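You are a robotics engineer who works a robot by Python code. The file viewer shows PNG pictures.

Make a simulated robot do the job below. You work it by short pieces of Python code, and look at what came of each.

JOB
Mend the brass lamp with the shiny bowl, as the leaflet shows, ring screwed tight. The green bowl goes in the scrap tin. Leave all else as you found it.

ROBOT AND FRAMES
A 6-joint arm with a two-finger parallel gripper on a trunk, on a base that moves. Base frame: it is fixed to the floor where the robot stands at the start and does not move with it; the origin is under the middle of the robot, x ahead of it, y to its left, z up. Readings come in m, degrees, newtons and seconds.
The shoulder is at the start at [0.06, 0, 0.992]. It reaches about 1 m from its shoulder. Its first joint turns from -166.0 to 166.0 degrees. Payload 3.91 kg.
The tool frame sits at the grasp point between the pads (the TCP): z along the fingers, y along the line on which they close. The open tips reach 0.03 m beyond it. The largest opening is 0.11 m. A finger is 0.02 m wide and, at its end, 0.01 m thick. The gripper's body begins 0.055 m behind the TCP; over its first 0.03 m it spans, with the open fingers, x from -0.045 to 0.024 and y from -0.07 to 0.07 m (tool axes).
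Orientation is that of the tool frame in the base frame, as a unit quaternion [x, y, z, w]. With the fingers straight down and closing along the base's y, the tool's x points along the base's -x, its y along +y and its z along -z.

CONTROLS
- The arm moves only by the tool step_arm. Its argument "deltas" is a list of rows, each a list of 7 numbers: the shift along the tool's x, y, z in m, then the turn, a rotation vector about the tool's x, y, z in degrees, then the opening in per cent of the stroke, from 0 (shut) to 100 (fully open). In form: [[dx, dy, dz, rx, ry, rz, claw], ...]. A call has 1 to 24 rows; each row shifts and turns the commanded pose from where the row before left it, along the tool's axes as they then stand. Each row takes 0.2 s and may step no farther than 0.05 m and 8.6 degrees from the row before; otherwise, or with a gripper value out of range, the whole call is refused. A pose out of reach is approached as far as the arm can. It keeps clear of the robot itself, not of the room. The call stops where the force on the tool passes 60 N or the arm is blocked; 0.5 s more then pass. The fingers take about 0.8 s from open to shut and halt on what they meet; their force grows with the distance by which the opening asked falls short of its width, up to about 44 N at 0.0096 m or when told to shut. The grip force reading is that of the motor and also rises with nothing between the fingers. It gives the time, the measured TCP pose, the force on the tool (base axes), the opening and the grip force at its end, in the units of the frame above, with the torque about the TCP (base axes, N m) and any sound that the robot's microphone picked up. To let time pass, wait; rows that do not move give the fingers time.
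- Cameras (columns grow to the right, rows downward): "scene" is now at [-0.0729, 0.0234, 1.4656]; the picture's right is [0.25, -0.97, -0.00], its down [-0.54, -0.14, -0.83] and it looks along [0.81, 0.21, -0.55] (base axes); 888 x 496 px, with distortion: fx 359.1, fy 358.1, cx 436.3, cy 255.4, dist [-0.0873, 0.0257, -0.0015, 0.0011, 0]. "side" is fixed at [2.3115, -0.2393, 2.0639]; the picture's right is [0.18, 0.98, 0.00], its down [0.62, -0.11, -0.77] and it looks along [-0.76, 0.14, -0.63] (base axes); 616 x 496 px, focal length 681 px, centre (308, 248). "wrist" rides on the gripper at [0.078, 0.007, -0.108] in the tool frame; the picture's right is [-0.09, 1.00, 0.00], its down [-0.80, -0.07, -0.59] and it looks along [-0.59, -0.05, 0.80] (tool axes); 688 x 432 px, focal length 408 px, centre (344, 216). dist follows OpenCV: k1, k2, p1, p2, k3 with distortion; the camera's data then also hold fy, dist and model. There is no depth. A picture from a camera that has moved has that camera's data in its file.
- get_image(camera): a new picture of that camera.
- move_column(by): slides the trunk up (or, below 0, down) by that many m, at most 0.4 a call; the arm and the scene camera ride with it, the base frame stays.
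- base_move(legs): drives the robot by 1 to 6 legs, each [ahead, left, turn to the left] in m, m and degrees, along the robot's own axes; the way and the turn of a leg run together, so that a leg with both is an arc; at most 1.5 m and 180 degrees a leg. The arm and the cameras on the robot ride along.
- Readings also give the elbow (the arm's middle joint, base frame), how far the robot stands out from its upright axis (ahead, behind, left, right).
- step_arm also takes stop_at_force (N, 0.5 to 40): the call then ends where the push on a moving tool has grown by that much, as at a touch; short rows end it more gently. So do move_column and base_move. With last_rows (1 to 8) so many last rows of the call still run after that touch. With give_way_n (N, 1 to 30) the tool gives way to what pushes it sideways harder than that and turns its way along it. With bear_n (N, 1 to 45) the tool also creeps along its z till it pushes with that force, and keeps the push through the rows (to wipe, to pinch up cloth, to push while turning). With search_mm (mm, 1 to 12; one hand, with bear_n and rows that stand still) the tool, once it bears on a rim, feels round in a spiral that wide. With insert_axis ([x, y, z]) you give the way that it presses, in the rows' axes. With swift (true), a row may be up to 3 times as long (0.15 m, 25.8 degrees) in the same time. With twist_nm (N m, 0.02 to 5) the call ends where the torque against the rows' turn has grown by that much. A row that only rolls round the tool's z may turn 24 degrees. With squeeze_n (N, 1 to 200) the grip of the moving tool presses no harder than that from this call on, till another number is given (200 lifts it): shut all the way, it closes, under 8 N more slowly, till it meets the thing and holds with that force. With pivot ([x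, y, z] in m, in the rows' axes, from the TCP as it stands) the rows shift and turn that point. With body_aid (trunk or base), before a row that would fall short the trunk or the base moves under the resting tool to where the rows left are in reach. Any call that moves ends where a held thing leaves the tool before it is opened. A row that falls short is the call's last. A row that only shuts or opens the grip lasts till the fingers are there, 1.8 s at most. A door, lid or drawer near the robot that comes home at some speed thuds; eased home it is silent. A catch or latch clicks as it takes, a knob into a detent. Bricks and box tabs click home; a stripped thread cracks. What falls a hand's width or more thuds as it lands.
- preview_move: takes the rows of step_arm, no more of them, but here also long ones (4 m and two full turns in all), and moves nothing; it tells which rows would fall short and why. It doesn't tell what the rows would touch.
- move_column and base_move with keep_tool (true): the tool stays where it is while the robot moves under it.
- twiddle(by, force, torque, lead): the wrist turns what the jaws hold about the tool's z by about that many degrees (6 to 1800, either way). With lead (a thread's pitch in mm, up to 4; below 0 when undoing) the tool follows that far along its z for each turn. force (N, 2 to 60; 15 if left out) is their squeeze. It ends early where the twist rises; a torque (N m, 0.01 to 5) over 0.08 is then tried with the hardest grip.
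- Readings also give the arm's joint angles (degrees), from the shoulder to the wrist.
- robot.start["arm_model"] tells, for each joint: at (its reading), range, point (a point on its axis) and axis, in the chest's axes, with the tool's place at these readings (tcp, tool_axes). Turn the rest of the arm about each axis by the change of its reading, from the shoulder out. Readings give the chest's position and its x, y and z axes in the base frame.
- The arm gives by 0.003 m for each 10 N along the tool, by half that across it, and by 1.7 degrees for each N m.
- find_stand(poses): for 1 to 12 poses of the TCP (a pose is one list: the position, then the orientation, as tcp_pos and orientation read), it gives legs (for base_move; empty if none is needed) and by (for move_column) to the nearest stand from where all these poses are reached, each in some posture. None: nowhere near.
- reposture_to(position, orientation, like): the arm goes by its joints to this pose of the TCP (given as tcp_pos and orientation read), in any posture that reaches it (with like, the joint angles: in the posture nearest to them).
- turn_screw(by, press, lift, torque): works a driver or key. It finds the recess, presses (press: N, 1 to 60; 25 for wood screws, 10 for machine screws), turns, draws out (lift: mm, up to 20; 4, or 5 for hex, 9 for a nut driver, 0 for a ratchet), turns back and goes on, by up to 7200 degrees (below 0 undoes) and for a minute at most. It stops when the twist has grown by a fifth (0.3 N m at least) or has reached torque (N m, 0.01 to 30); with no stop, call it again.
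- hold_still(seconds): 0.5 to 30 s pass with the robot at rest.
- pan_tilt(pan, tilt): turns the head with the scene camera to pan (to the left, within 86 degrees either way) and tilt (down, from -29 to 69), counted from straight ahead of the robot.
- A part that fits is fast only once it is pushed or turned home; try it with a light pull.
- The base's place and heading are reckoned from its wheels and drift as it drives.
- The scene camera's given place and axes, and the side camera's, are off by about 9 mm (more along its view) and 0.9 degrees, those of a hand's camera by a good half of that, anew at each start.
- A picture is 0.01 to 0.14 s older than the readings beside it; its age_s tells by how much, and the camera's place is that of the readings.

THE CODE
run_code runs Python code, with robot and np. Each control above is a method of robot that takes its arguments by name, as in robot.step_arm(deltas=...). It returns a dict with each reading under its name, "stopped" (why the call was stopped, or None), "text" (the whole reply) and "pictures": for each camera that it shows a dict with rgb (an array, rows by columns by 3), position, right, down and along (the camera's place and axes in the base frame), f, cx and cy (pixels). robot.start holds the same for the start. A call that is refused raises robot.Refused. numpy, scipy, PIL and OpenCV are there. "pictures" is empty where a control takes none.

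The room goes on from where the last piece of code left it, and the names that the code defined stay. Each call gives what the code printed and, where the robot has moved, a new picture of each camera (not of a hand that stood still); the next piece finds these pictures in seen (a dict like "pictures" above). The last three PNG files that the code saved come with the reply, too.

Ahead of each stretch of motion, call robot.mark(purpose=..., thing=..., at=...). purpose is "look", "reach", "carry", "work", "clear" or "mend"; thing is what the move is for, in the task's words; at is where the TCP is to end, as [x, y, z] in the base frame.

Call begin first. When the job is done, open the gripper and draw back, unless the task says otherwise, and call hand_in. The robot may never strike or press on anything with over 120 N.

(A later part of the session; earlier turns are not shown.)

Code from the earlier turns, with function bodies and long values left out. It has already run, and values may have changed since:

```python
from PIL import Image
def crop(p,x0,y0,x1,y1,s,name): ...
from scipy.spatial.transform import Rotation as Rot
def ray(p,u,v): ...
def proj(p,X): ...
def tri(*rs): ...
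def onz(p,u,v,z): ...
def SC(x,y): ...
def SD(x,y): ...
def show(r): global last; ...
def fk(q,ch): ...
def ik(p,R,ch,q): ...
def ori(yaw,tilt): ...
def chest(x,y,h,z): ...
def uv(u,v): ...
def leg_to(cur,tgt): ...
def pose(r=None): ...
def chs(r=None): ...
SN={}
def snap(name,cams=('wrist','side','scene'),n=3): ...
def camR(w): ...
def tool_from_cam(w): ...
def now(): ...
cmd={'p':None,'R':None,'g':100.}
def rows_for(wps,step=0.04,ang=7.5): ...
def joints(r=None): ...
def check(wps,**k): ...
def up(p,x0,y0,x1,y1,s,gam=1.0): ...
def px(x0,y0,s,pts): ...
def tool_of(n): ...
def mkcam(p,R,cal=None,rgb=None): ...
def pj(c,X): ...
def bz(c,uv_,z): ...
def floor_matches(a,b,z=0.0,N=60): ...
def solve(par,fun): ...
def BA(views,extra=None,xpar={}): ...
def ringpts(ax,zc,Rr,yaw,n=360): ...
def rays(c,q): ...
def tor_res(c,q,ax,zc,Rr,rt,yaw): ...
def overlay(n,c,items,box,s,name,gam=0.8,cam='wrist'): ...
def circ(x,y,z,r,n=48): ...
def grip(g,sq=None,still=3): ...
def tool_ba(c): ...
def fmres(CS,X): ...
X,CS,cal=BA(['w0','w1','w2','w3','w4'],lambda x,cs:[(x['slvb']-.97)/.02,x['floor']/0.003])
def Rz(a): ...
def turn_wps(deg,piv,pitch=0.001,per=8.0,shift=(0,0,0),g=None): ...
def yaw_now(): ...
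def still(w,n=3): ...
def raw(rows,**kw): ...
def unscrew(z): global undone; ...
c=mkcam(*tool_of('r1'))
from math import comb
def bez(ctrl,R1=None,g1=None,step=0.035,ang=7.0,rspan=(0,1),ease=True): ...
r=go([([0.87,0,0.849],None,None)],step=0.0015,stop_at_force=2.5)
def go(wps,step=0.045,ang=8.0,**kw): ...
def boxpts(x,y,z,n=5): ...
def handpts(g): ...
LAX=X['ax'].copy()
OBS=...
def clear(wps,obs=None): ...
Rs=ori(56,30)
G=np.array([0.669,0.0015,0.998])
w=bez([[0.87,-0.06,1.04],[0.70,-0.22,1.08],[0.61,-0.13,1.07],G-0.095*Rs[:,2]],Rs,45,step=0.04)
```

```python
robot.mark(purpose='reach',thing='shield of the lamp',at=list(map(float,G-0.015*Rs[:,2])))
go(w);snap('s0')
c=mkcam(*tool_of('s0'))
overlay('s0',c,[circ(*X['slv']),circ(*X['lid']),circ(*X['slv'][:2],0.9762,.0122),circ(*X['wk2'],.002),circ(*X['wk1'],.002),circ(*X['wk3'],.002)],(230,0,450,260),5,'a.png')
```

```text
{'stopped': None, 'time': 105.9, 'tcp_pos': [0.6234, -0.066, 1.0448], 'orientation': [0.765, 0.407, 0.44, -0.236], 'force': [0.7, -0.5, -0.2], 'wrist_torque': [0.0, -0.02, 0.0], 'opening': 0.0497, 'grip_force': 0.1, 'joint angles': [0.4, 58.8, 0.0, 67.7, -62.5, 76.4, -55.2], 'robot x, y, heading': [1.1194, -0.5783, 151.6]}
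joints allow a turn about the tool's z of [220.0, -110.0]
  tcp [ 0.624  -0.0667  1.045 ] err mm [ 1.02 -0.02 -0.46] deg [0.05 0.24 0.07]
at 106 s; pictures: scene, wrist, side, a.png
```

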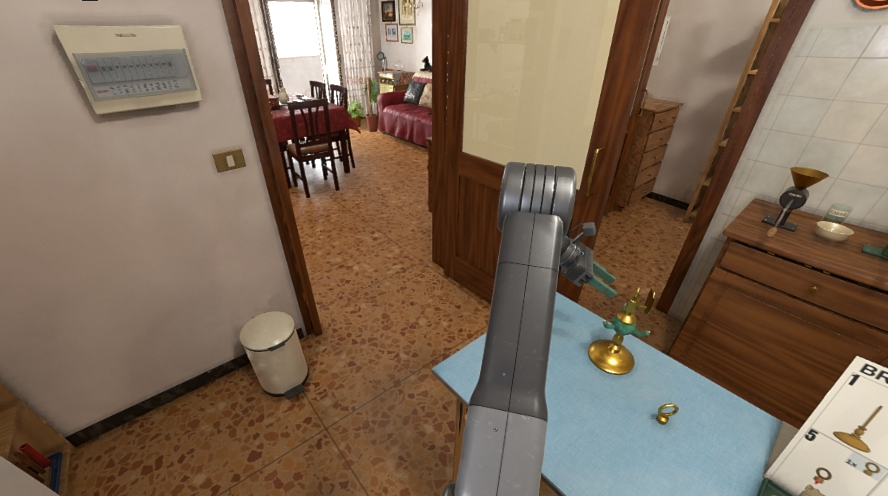

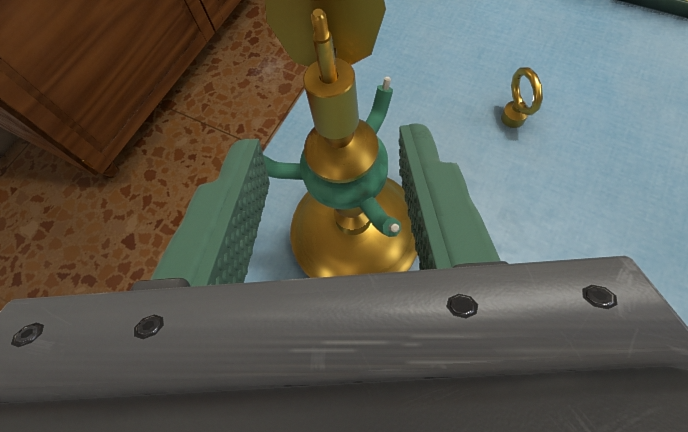

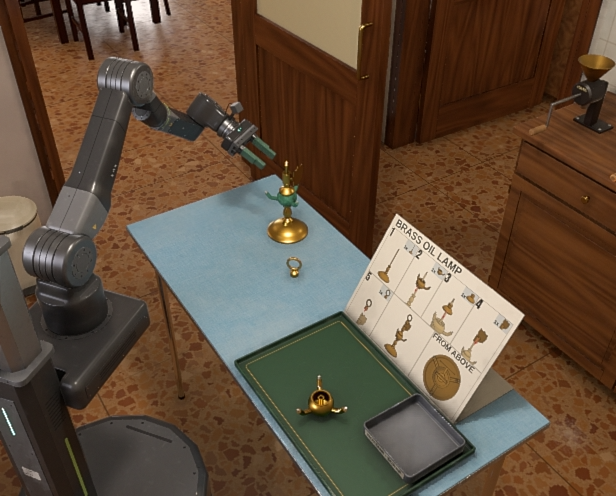

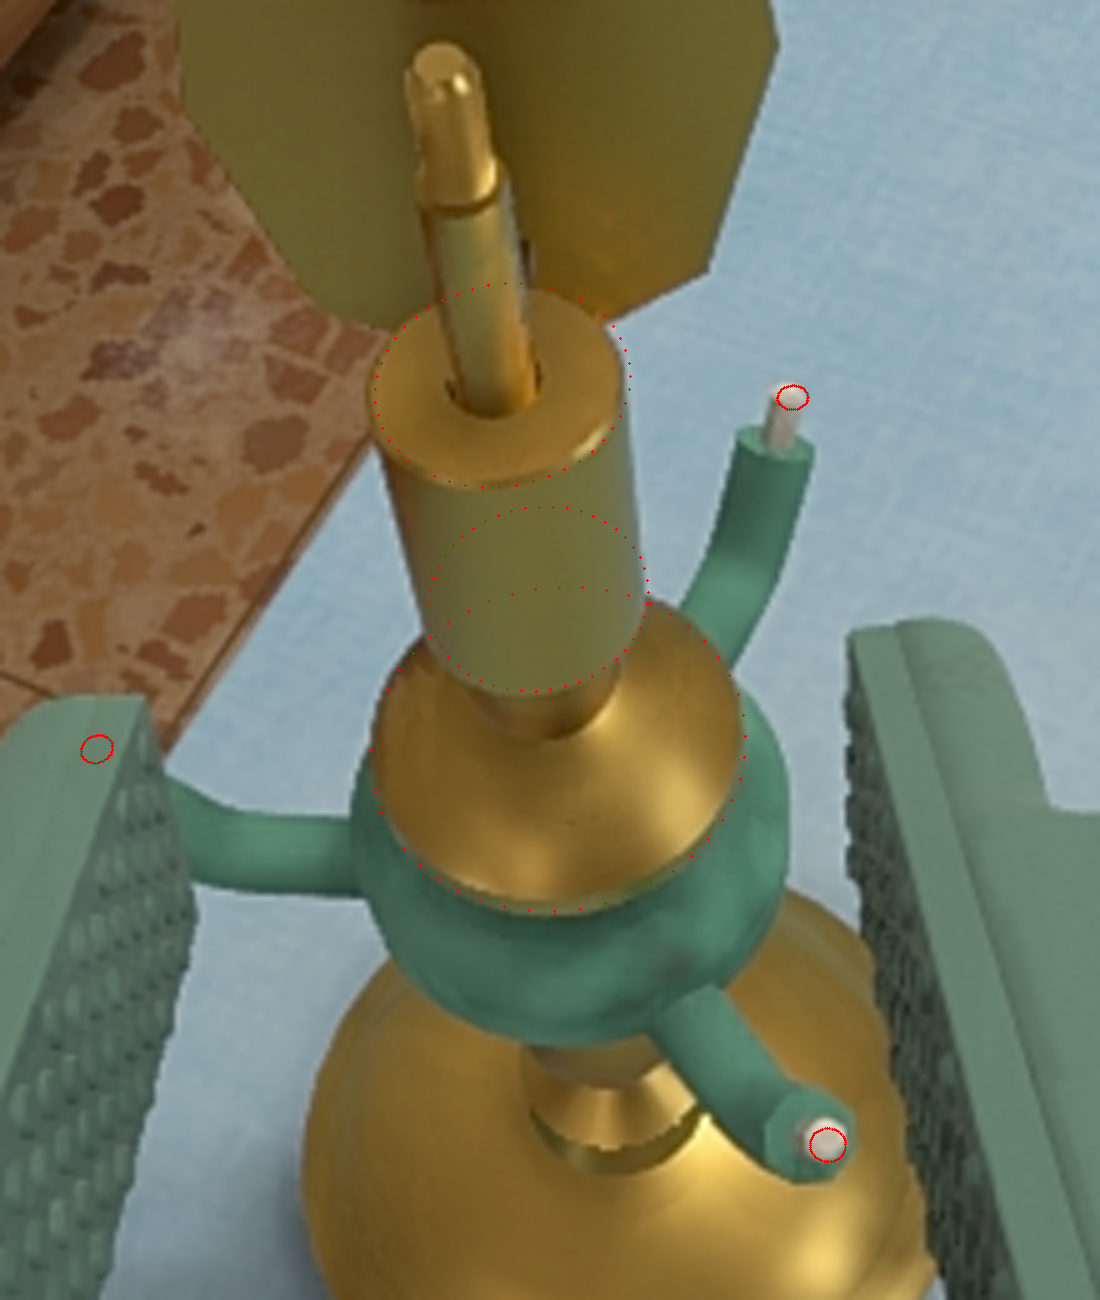

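```python
def on_axis(c,q,ax):
    d=rays(c,q)[0];o=c['position'];t=np.dot(np.array(ax)-o[:2],d[:2])/np.dot(d[:2],d[:2]);return o+t*d
def on_plane(c,q,p0,n):
    d=rays(c,q);o=c['position'];return o+d*(np.dot(np.array(p0)-o,n)/(d@n))[:,None]
Q=lambda *a:px(230,0,5,a)
print('tip',on_axis(c,Q((440,63)),LAX),'shoulder',on_axis(c,Q((463,185)),LAX))
nrm=np.array([np.cos(np.radians(56)),np.sin(np.radians(56)),0])
print('plate',on_plane(c,Q((707,270),(778,40),(330,315),(183,100),(607,320)),np.r_[LAX,1]+0.036*nrm,nrm))
print('neck base front',on_plane(c,Q((556,739)),np.r_[LAX,1]-0.0085*nrm,nrm),'neck sides',on_plane(c,Q((620,665),(485,700)),np.r_[LAX,1],nrm))
h=bz(c,Q((446,388),(543,378)),1.01)[0];print('hole',np.linalg.norm(h[0]-h[1]));h=on_plane(c,Q((436,280),(524,270)),np.r_[LAX,1],nrm);print('rod',np.linalg.norm(h[0]-h[1]))
def sph_res(c,q,C,r_): d=rays(c,q);return np.linalg.norm(np.cross(np.array(C)-c['position'],d),axis=1)-r_
print(solve({'a':[*LAX,0.93,0.028]},lambda x:[sph_res(c,Q((350,820),(400,965),(500,1030),(600,1043),(745,950),(790,830),(770,735)),x['a'][:3],x['a'][3])*2000,
  sph_res(CS['w2'],px(265,0,7,[(505,513),(255,780),(762,770),(290,635),(680,585),(290,910)]),x['a'][:3],x['a'][3])*2000]))
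go([(G-0.04*Rs[:,2]-[.0005,0,0],None,40),(G-0.015*Rs[:,2]-[.0008,0,0],None,32,0.015)],step=0.03);snap('s1')
grip(0,200);snap('s2')
Image.fromarray(np.hstack([up(SN[n]['wrist'],240,30,420,280,4,.8) for n in ['s1','s2']])).save('a.png')
```

```text
tip [0.6681 0.0012 1.0469] shoulder [0.6683 0.0011 1.0347]
plate [[0.7067 0.0186 0.9853]
 [0.7131 0.0143 1.0146]
 [0.671  0.0427 0.9845]
 [0.6636 0.0476 1.0153]
 [0.697  0.0251 0.9792]]
neck base front [[ 0.664  -0.0063  0.9617]] neck sides [[ 0.6754 -0.0037  0.9628]
 [ 0.6618  0.0054  0.9582]]
hole 0.009298342152596728
rod 0.007852474486733858
rms 1.0248360651521837 13
({'a': array([0.6683, 0.0011, 0.9262, 0.029 ])}, {'a': array([0.0002, 0.0003, 0.0009, 0.0002])})
{'stopped': None, 'time': 107.1, 'tcp_pos': [0.6621, -0.008, 1.0071], 'orientation': [0.765, 0.406, 0.443, -0.232], 'force': [0.3, 0.8, -0.5], 'wrist_torque': [-0.04, -0.02, -0.01], 'opening': 0.0357, 'grip_force': 0.0, 'joint angles': [7.1, 62.4, 0.0, 67.7, -66.7, 70.3, -54.3], 'robot x, y, heading': [1.1194, -0.5783, 151.6]}
joints allow a turn about the tool's z of [220.0, -110.0]
  tcp [ 0.6621 -0.0083  1.007 ] err mm [1.17 1.01 1.47] deg [-0.28 -0.05 -0.13]
{'stopped': None, 'time': 108.1, 'tcp_pos': [0.6618, -0.0083, 1.007], 'orientation': [0.764, 0.405, 0.444, -0.234], 'force': [-0.7, 0.4, 1.2], 'wrist_torque': [0.04, 0.02, 0.04], 'opening': 0.024, 'grip_force': 44.4, 'joint angles': [7.0, 62.5, 0.0, 67.9, -67.2, 70.5, -53.8], 'robot x, y, heading': [1.1194, -0.5783, 151.6]}
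mean force [-0.3, 0.32, 0.76]
joints allow a turn about the tool's z of [220.0, -110.0]
at 108 s; pictures: scene, wrist, side, a.png
```

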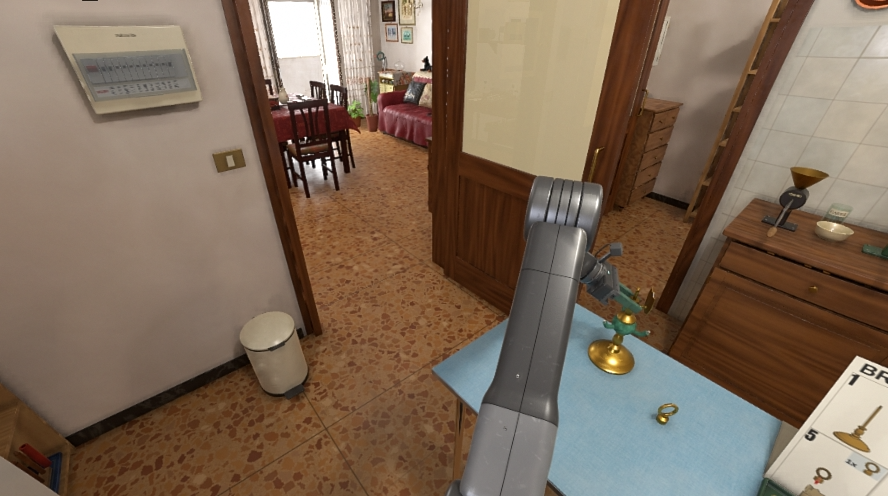

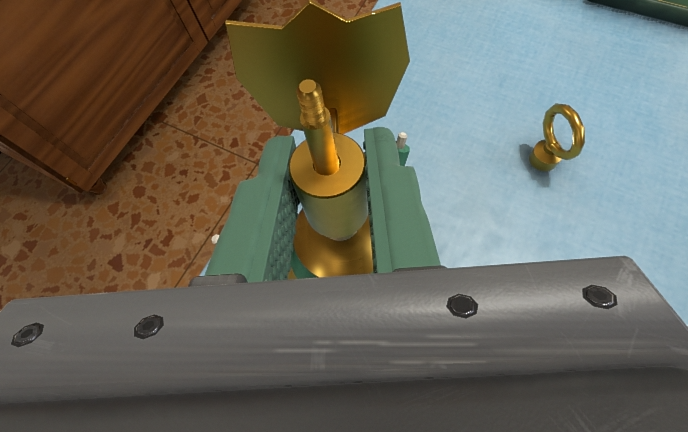

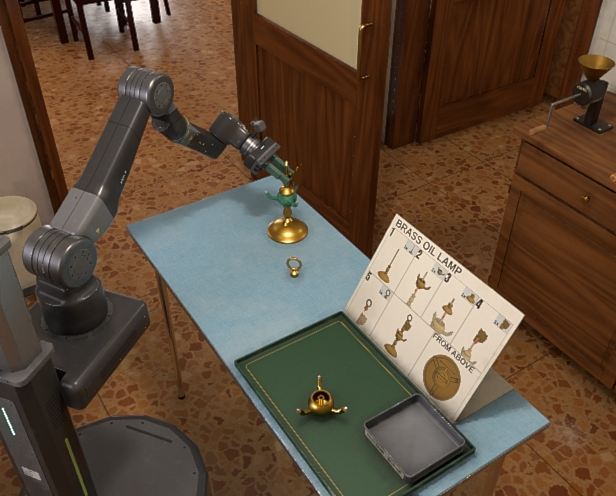

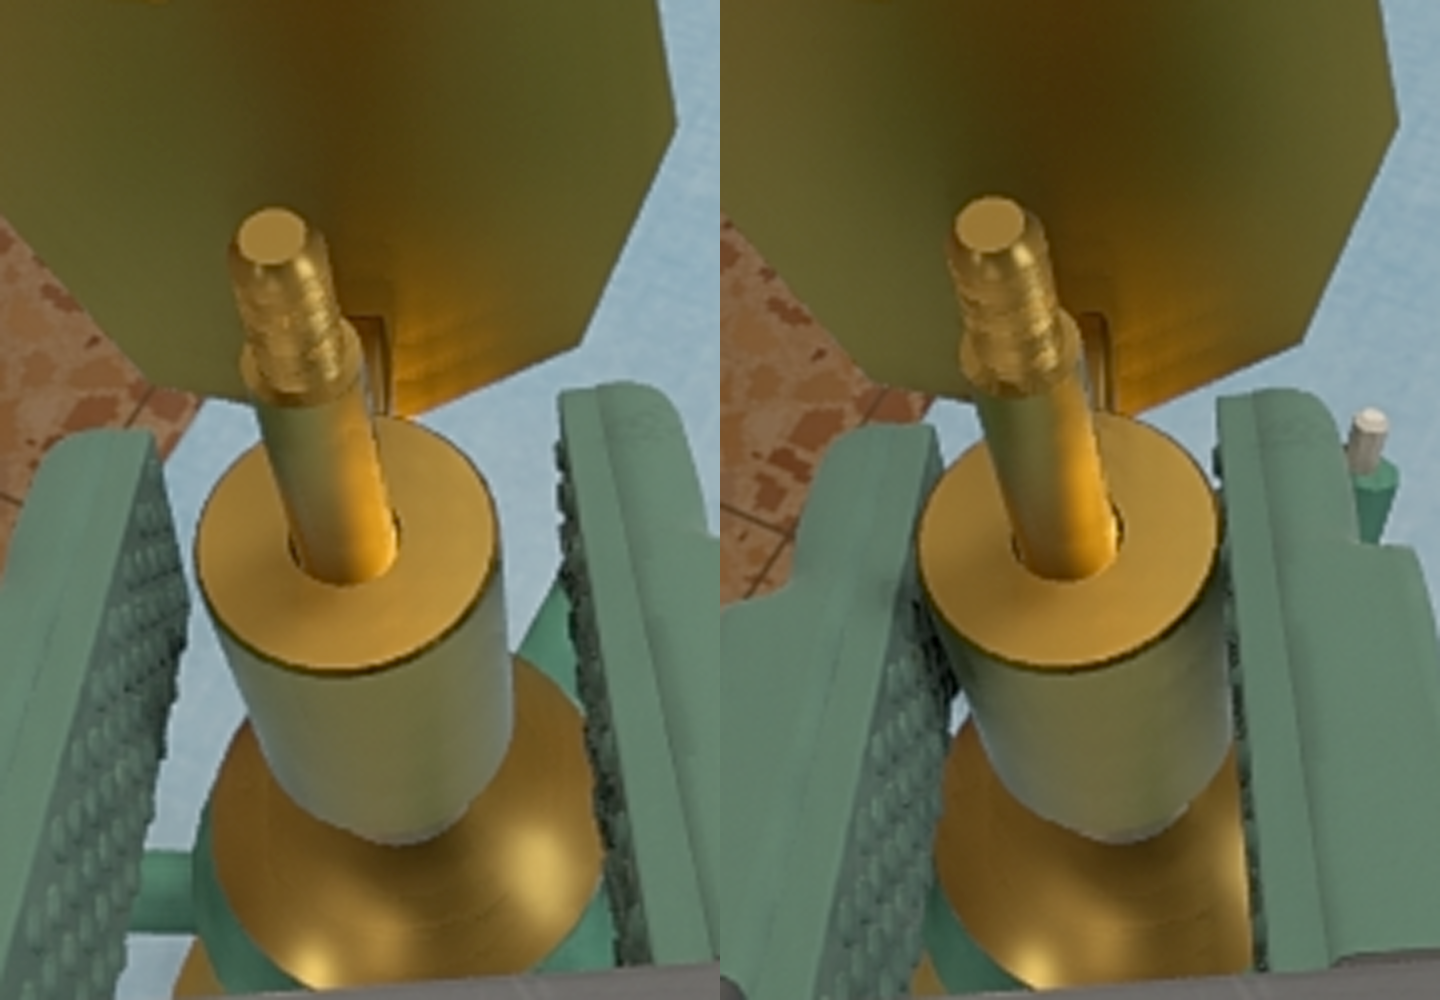

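```python
SH_G=dict(p=cmd['p'].copy(),R=cmd['R'].copy())
robot.mark(purpose='carry',thing='shield of the lamp',at=[0.785,-0.14,0.832])
r=go([(cmd['p']+[0,0,0.080],None,None)],step=0.005,stop_at_force=6);snap('s3')
crop(SN['s3']['wrist'],240,30,420,290,4,'a.png')
```

```text
{'stopped': None, 'time': 111.8, 'tcp_pos': [0.6613, -0.0093, 1.0866], 'orientation': [0.764, 0.405, 0.444, -0.234], 'force': [0.5, -0.4, -1.0], 'wrist_torque': [-0.03, -0.03, -0.01], 'opening': 0.024, 'grip_force': 44.0, 'joint angles': [6.6, 56.1, 0.0, 66.0, -64.5, 74.2, -61.7], 'robot x, y, heading': [1.1194, -0.5783, 151.6]}
joints allow a turn about the tool's z of [230.0, -110.0]
  tcp [ 0.6612 -0.0101  1.0861] err mm [ 0.24 -0.86  0.56] deg [ 0.19 -0.24 -0.17]
at 112 s; pictures: scene, wrist, side, a.png
```

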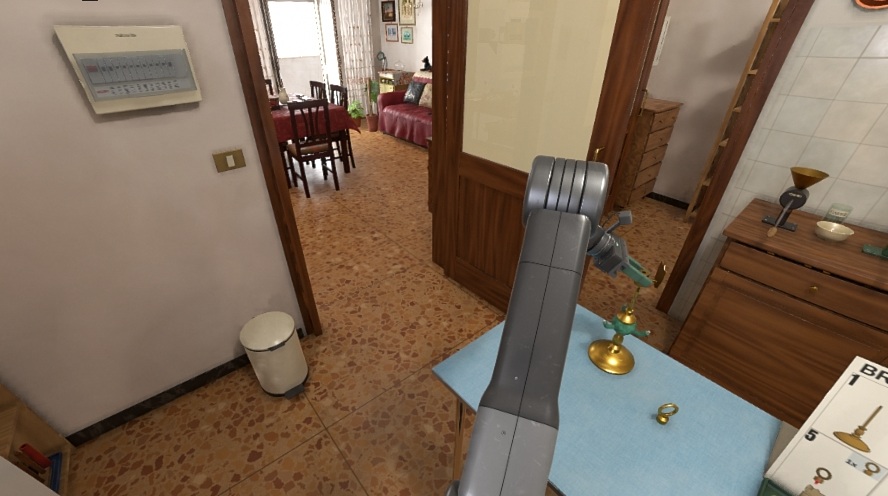

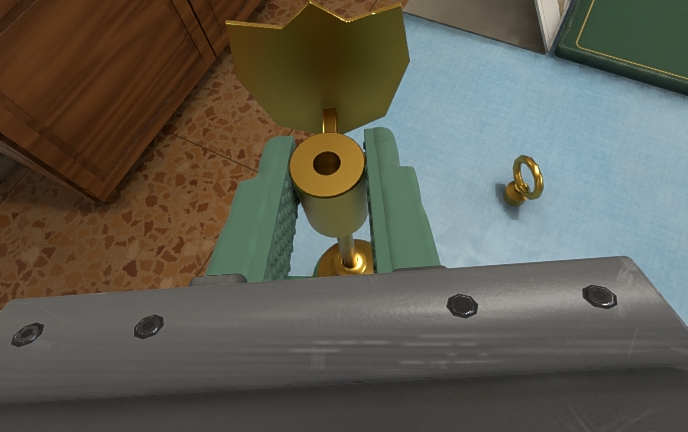

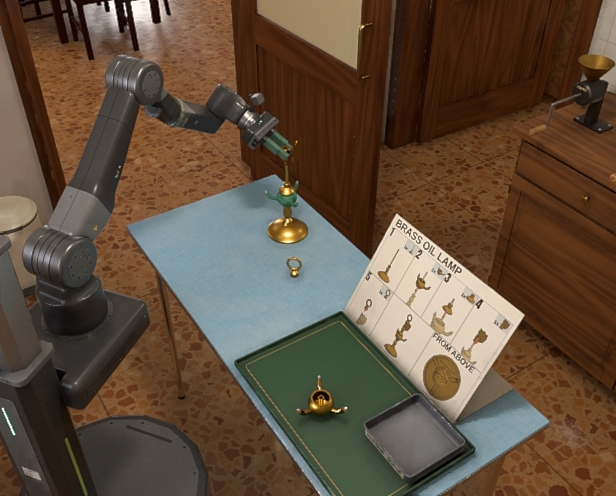

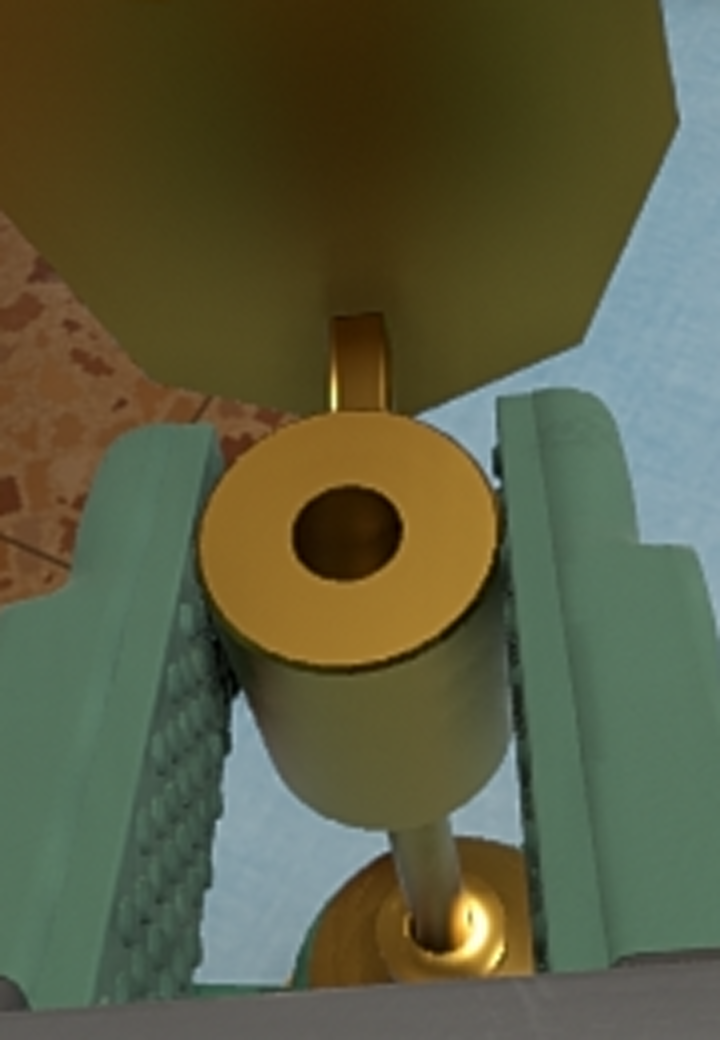

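```python
del OBS['shield']
w=bez([[0.70,-0.04,1.12],[0.785,-0.14,1.08],[0.785,-0.14,0.95],[0.785,-0.14,0.841]],step=0.04);check(w);clear(w)
go(w);snap('s4')
r=go([([0.785,-0.14,0.827],None,None)],step=0.0015,stop_at_force=3);snap('s5')
```

```text
12 rows; min [  4.  46.  70. -83.  61. -61.   0.] max [  7.  69. 104. -65.  73. -12.   0.] maxstep [1. 4. 7. 3. 2. 7. 0.]
{'foot': 0.09, 'rod': 0.015, 'bowl': 0.07, 'ring': 0.108, 'table': 0.016}
{'stopped': None, 'time': 114.7, 'tcp_pos': [0.7853, -0.1392, 0.8416], 'orientation': [0.764, 0.408, 0.441, -0.235], 'force': [-1.4, 0.4, -0.4], 'wrist_torque': [-0.01, 0.03, 0.04], 'opening': 0.024, 'grip_force': 43.6, 'joint angles': [4.9, 68.4, 0.0, 101.0, -83.1, 60.7, -12.2], 'robot x, y, heading': [1.1194, -0.5783, 151.6]}
joints allow a turn about the tool's z of [180.0, -160.0]
  tcp [ 0.7862 -0.1392  0.8413] err mm [1.22 0.84 0.32] deg [-0.13 -0.    0.06]
{'stopped': "stopped in row 9: the force on the tool changed by as much as was asked; the commanded pose now lies on the row's line, as far along as the tool got", 'time': 117.0, 'tcp_pos': [0.7851, -0.1388, 0.8308], 'orientation': [0.764, 0.407, 0.441, -0.234], 'force': [-0.2, -0.3, -1.1], 'wrist_torque': [-0.02, 0.01, -0.01], 'opening': 0.024, 'grip_force': 44.1, 'joint angles': [4.8, 69.9, 0.0, 100.2, -83.4, 60.7, -11.4], 'robot x, y, heading': [1.1194, -0.5783, 151.6]}
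joints allow a turn about the tool's z of [180.0, -160.0]
stopped in row 9 the force on the tool changed by as much as was asked; the commanded pose now lies on the row's line, as far along as the tool got
  tcp [ 0.785  -0.1396  0.8306] err mm [-0.02  0.42  0.  ] deg [-0.1  -0.06  0.07]
at 117 s; pictures: scene, wrist, side
```

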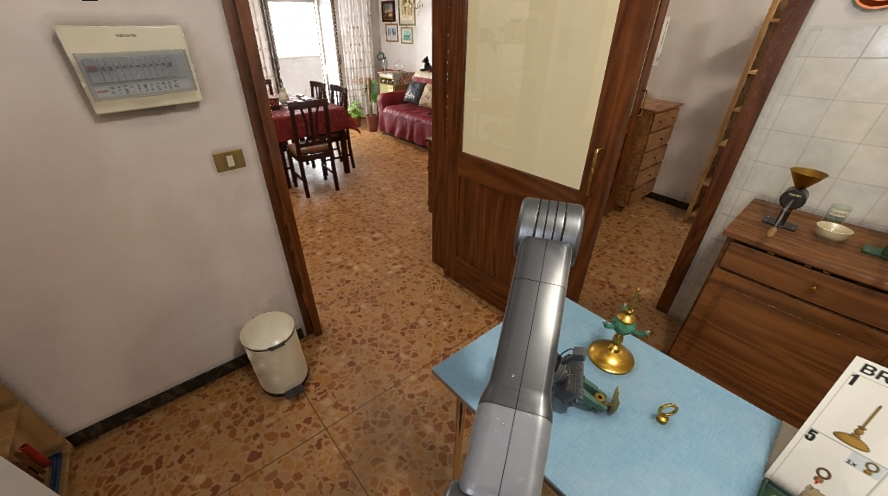

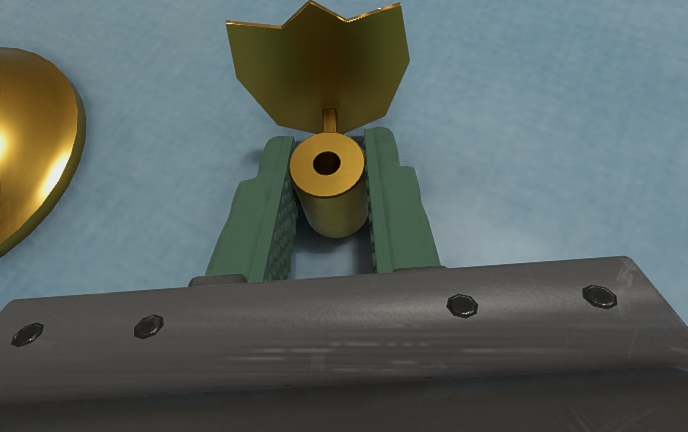

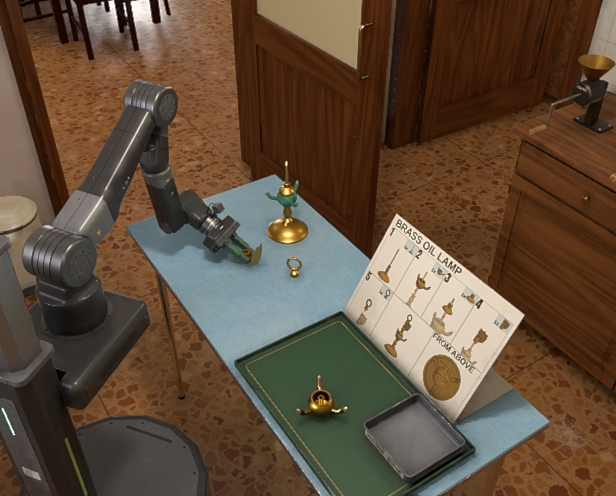

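```python
SH_PARK=dict(p=cmd['p'].copy(),R=cmd['R'].copy())
robot.mark(purpose='clear',thing='shield of the lamp',at=[0.76,-0.18,0.88])
grip(30,still=1);snap('s6')
Image.fromarray(np.hstack([up(SN[n]['wrist'],220,0,430,280,3,.8) for n in ['s5','s6']])).save('a.png')
```

```text
{'stopped': None, 'time': 117.8, 'tcp_pos': [0.7855, -0.1389, 0.8313], 'orientation': [0.764, 0.408, 0.441, -0.234], 'force': [-0.3, -0.2, 0.1], 'wrist_torque': [0.0, 0.03, 0.01], 'opening': 0.0333, 'grip_force': 0.1, 'joint angles': [4.8, 69.8, 0.0, 100.3, -83.4, 60.6, -11.5], 'robot x, y, heading': [1.1194, -0.5783, 151.6]}
mean force [0.25, -0.23, -0.67]
joints allow a turn about the tool's z of [180.0, -160.0]
at 118 s; pictures: scene, wrist, side, a.png
```

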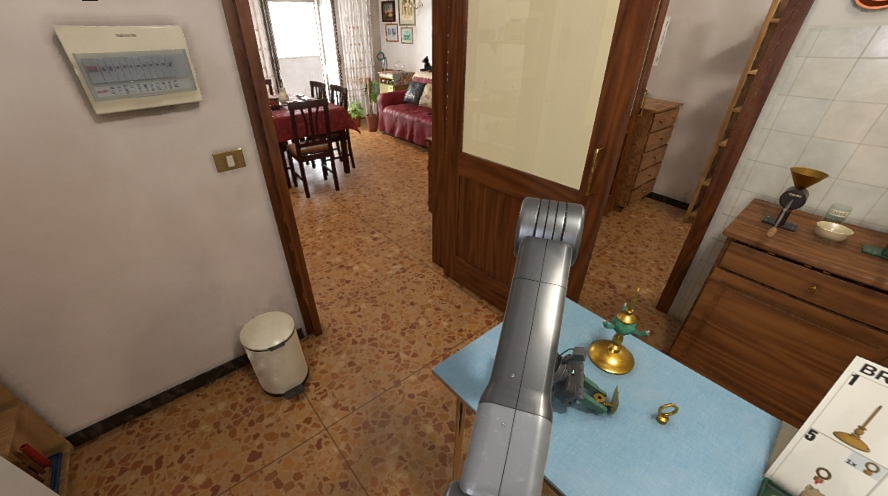

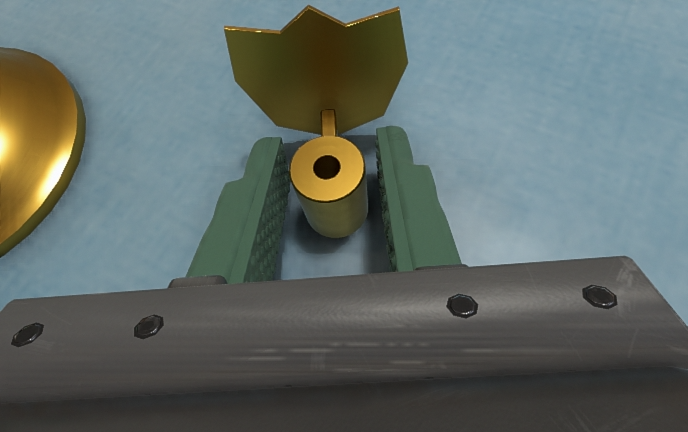

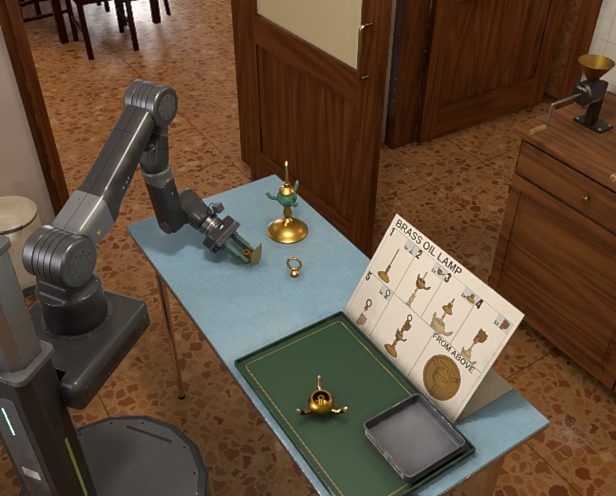

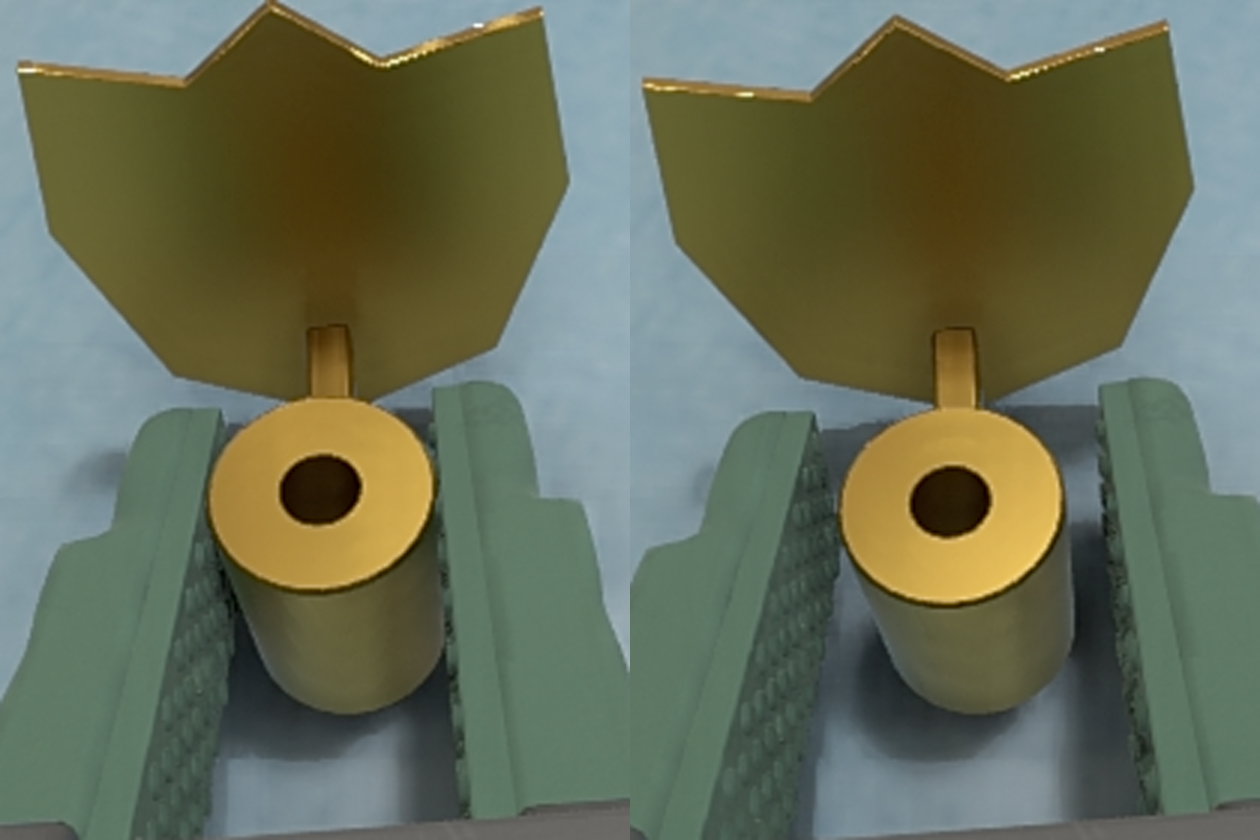

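```python
go([(cmd['p']-0.04*Rs[:,2]+[0,0,0.012],None,38)],step=0.025)
OBS['shieldP']=(0.802,-0.114,0.04,0.866)
Rl=ori(66,30);GL=np.array([*LAX,0.977])
robot.mark(purpose='reach',thing='lid of the lamp',at=list(map(float,GL-0.02*Rl[:,2])))
w=bez([[0.74,-0.20,0.94],[0.63,-0.12,1.04],GL-0.07*Rl[:,2]],Rl,36,step=0.04);check(w);clear(w)
go(w);snap('l0')
c=mkcam(*tool_of('l0'))
overlay('l0',c,[circ(*X['lid']),circ(*LAX,0.9762,.009),circ(*LAX,0.962,.009),circ(*LAX,1.0469,.0021,16)],(250,0,430,260),5,'a.png')
```

```text
{'stopped': None, 'time': 118.8, 'tcp_pos': [0.7671, -0.1683, 0.864], 'orientation': [0.764, 0.408, 0.442, -0.233], 'force': [0.1, 0.3, 0.3], 'wrist_torque': [0.01, -0.02, -0.03], 'opening': 0.0421, 'grip_force': 0.1, 'joint angles': [-0.4, 65.5, 0.0, 101.8, -76.8, 62.1, -14.5], 'robot x, y, heading': [1.1194, -0.5783, 151.6]}
joints allow a turn about the tool's z of [180.0, -150.0]
  tcp [ 0.7672 -0.1693  0.8635] err mm [ 1.57 -0.56  0.89] deg [-0.25 -0.08  0.08]
9 rows; min [ -3.  55.  78. -76.  62. -50.   0.] max [  3.  64. 102. -70.  67. -16.   0.] maxstep [2. 3. 5. 2. 1. 6. 0.]
{'foot': 0.095, 'rod': 0.024, 'bowl': 0.033, 'ring': 0.147, 'shieldP': 0.003, 'table': 0.046}
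{'stopped': None, 'time': 121.1, 'tcp_pos': [0.6425, -0.0556, 1.0128], 'orientation': [0.726, 0.47, 0.42, -0.274], 'force': [-0.4, -0.6, -0.2], 'wrist_torque': [-0.01, -0.02, 0.0], 'opening': 0.0391, 'grip_force': 0.1, 'joint angles': [3.2, 57.4, 0.0, 78.1, -72.7, 64.2, -50.2], 'robot x, y, heading': [1.1194, -0.5783, 151.6]}
joints allow a turn about the tool's z of [220.0, -120.0]
  tcp [ 0.6429 -0.0557  1.0135] err mm [-0.6  -1.38  1.49] deg [0.15 0.02 0.04]
at 121 s; pictures: scene, wrist, side, a.png
```

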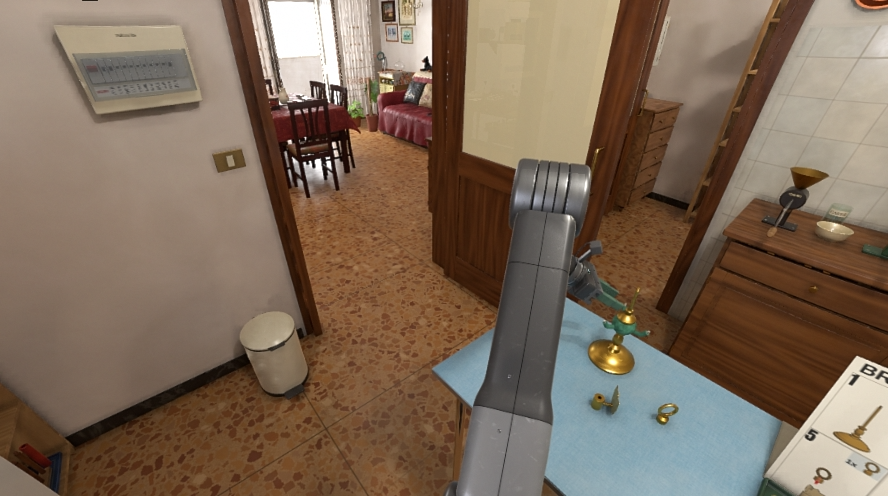

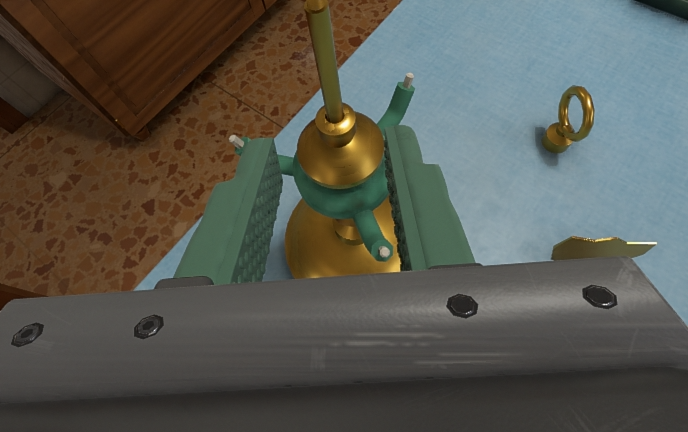

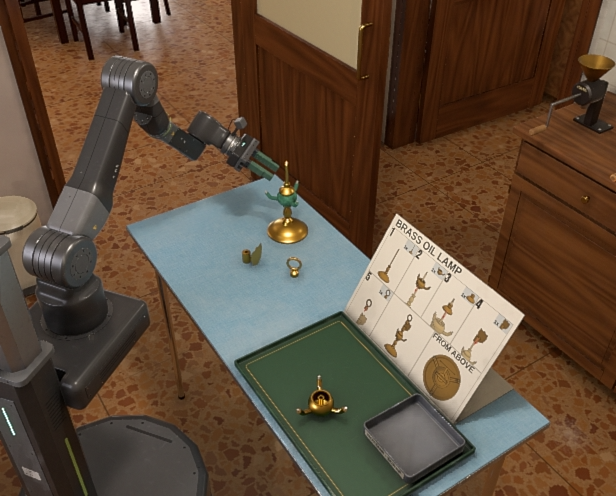

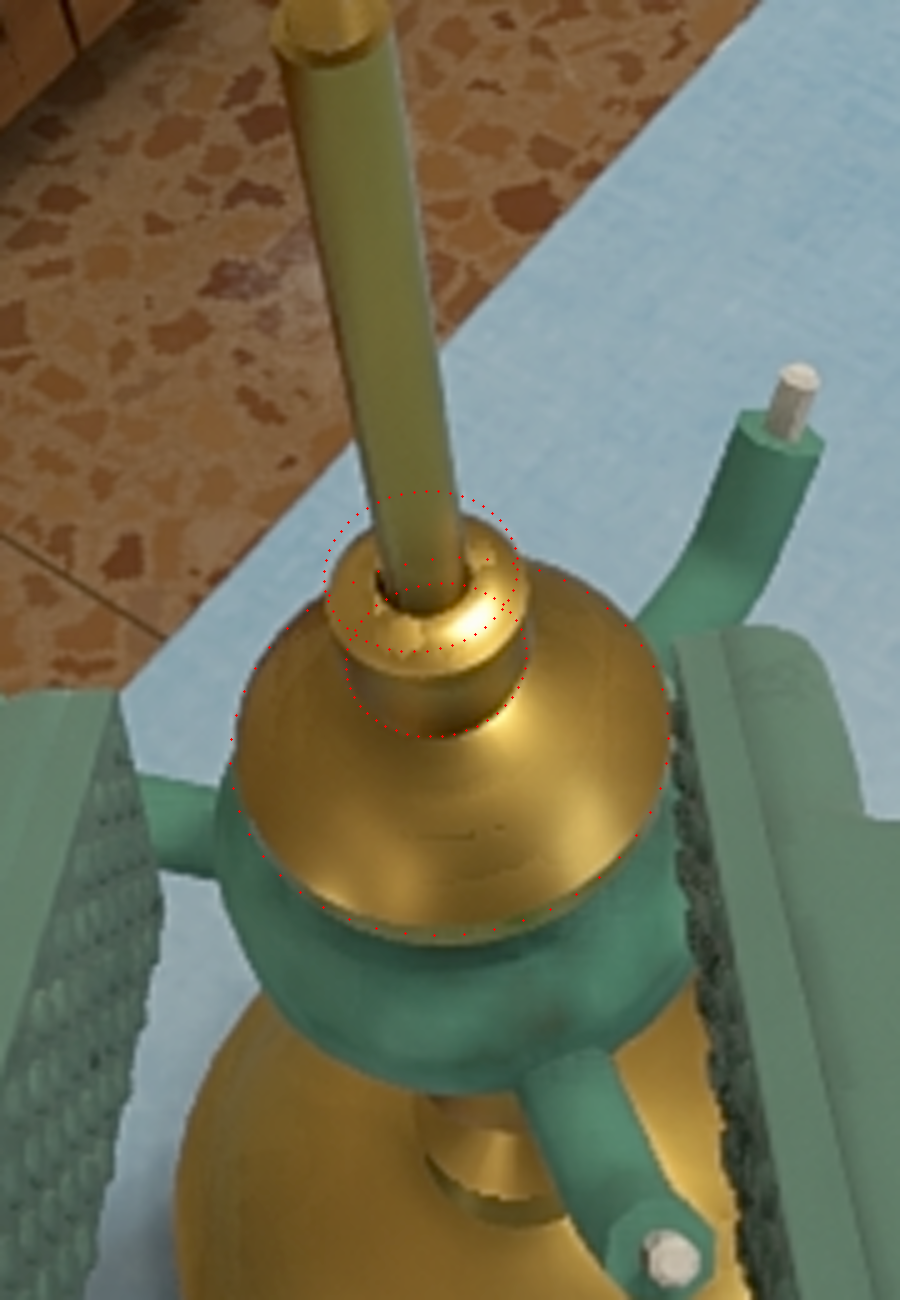

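```python
GL=np.array([*LAX,0.975])
go([(GL-0.04*Rl[:,2]+[0,0,0.001],None,32,0.03),(GL-0.021*Rl[:,2],None,26,0.012)]);snap('l1')
grip(0,200);snap('l2')
Image.fromarray(np.hstack([up(SN[n]['wrist'],240,30,420,280,4,.8) for n in ['l1','l2']])).save('a.png')
```

```text
{'stopped': None, 'time': 122.2, 'tcp_pos': [0.66, -0.0153, 0.9866], 'orientation': [0.727, 0.471, 0.42, -0.272], 'force': [0.4, -0.5, 0.3], 'wrist_torque': [-0.02, 0.03, -0.01], 'opening': 0.0293, 'grip_force': 0.0, 'joint angles': [7.7, 60.8, 0.0, 76.4, -76.2, 60.9, -49.5], 'robot x, y, heading': [1.1194, -0.5783, 151.6]}
joints allow a turn about the tool's z of [220.0, -120.0]
  tcp [ 0.6605 -0.0152  0.9864] err mm [-0.33  0.29  0.94] deg [ 0.05  0.03 -0.05]
{'stopped': None, 'time': 123.4, 'tcp_pos': [0.6599, -0.0154, 0.9866], 'orientation': [0.726, 0.471, 0.42, -0.272], 'force': [0.3, 0.0, -0.3], 'wrist_torque': [-0.02, 0.01, 0.03], 'opening': 0.0167, 'grip_force': 44.3, 'joint angles': [7.7, 60.8, 0.0, 76.4, -76.2, 60.9, -49.6], 'robot x, y, heading': [1.1194, -0.5783, 151.6]}
mean force [0.12, 0.32, 0.12]
joints allow a turn about the tool's z of [220.0, -120.0]
at 123 s; pictures: scene, wrist, side, a.png
```

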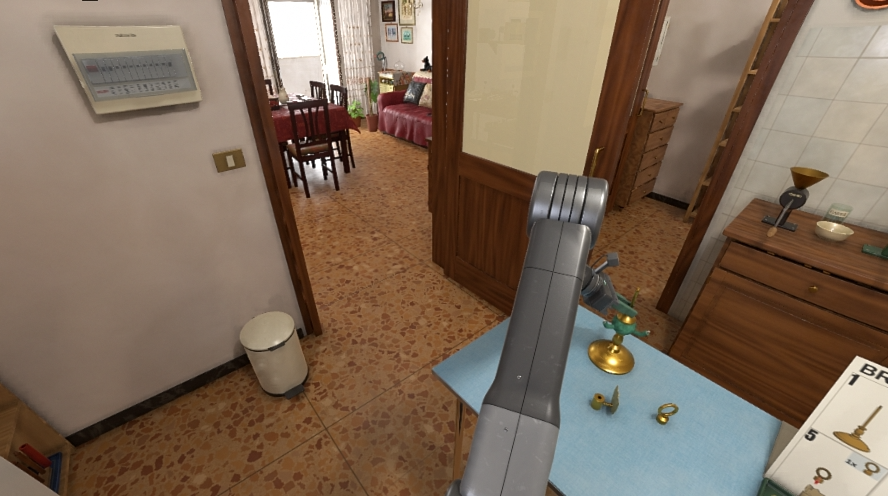

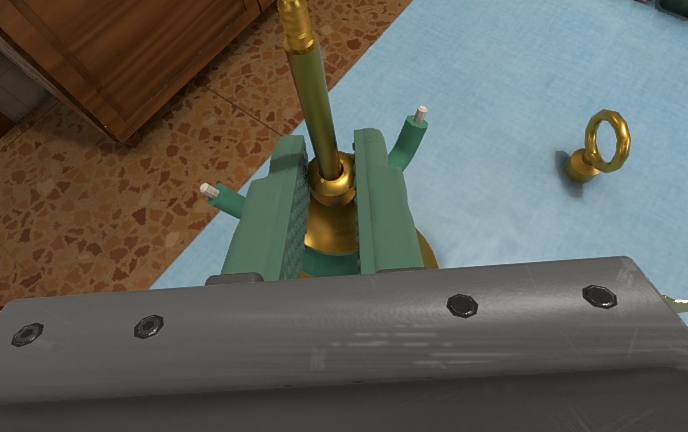

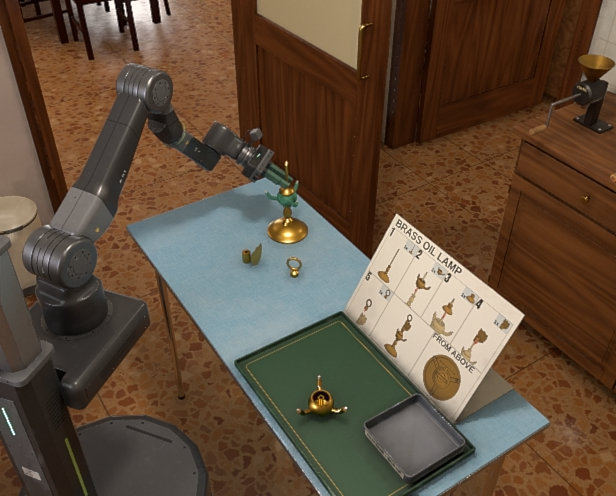

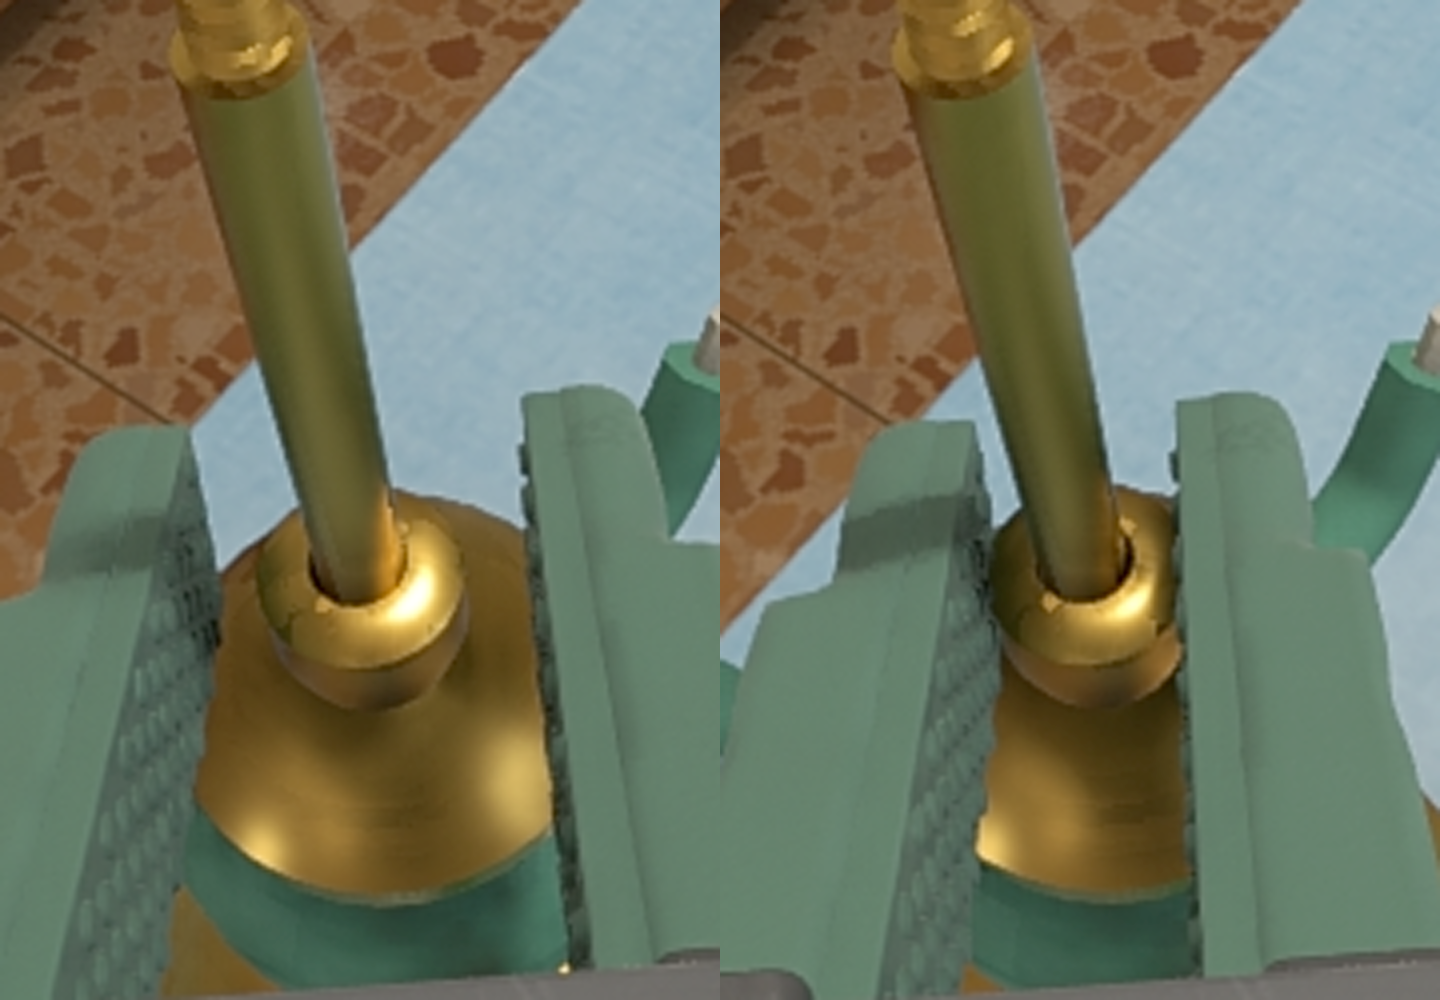

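```python
LID_G=dict(p=cmd['p'].copy(),R=cmd['R'].copy())
robot.mark(purpose='carry',thing='lid of the lamp',at=[0.915,-0.175,0.843])
r=go([(cmd['p']+[0,0.0005,0.118],None,None)],step=0.005,stop_at_force=6);snap('l3')
crop(SN['l3']['wrist'],240,60,420,290,4,'a.png')
Image.fromarray(np.hstack([up(SN['l3']['side'],258,128,315,220,10),up(SN['l3']['scene'],605,255,667,347,10)])).save('b.png')
```

```text
{'stopped': None, 'time': 128.7, 'tcp_pos': [0.6601, -0.0137, 1.1048], 'orientation': [0.727, 0.472, 0.42, -0.271], 'force': [-0.1, -0.4, -0.3], 'wrist_torque': [-0.01, -0.02, -0.01], 'opening': 0.0164, 'grip_force': 44.3, 'joint angles': [7.1, 50.9, 0.0, 73.2, -69.4, 65.2, -63.4], 'robot x, y, heading': [1.1194, -0.5783, 151.6]}
joints allow a turn about the tool's z of [230.0, -110.0]
  tcp [ 0.6607 -0.0141  1.1045] err mm [-0.14  0.87  1.  ] deg [-0.1  -0.12 -0.12]
at 129 s; pictures: scene, wrist, side, a.png, b.png
```

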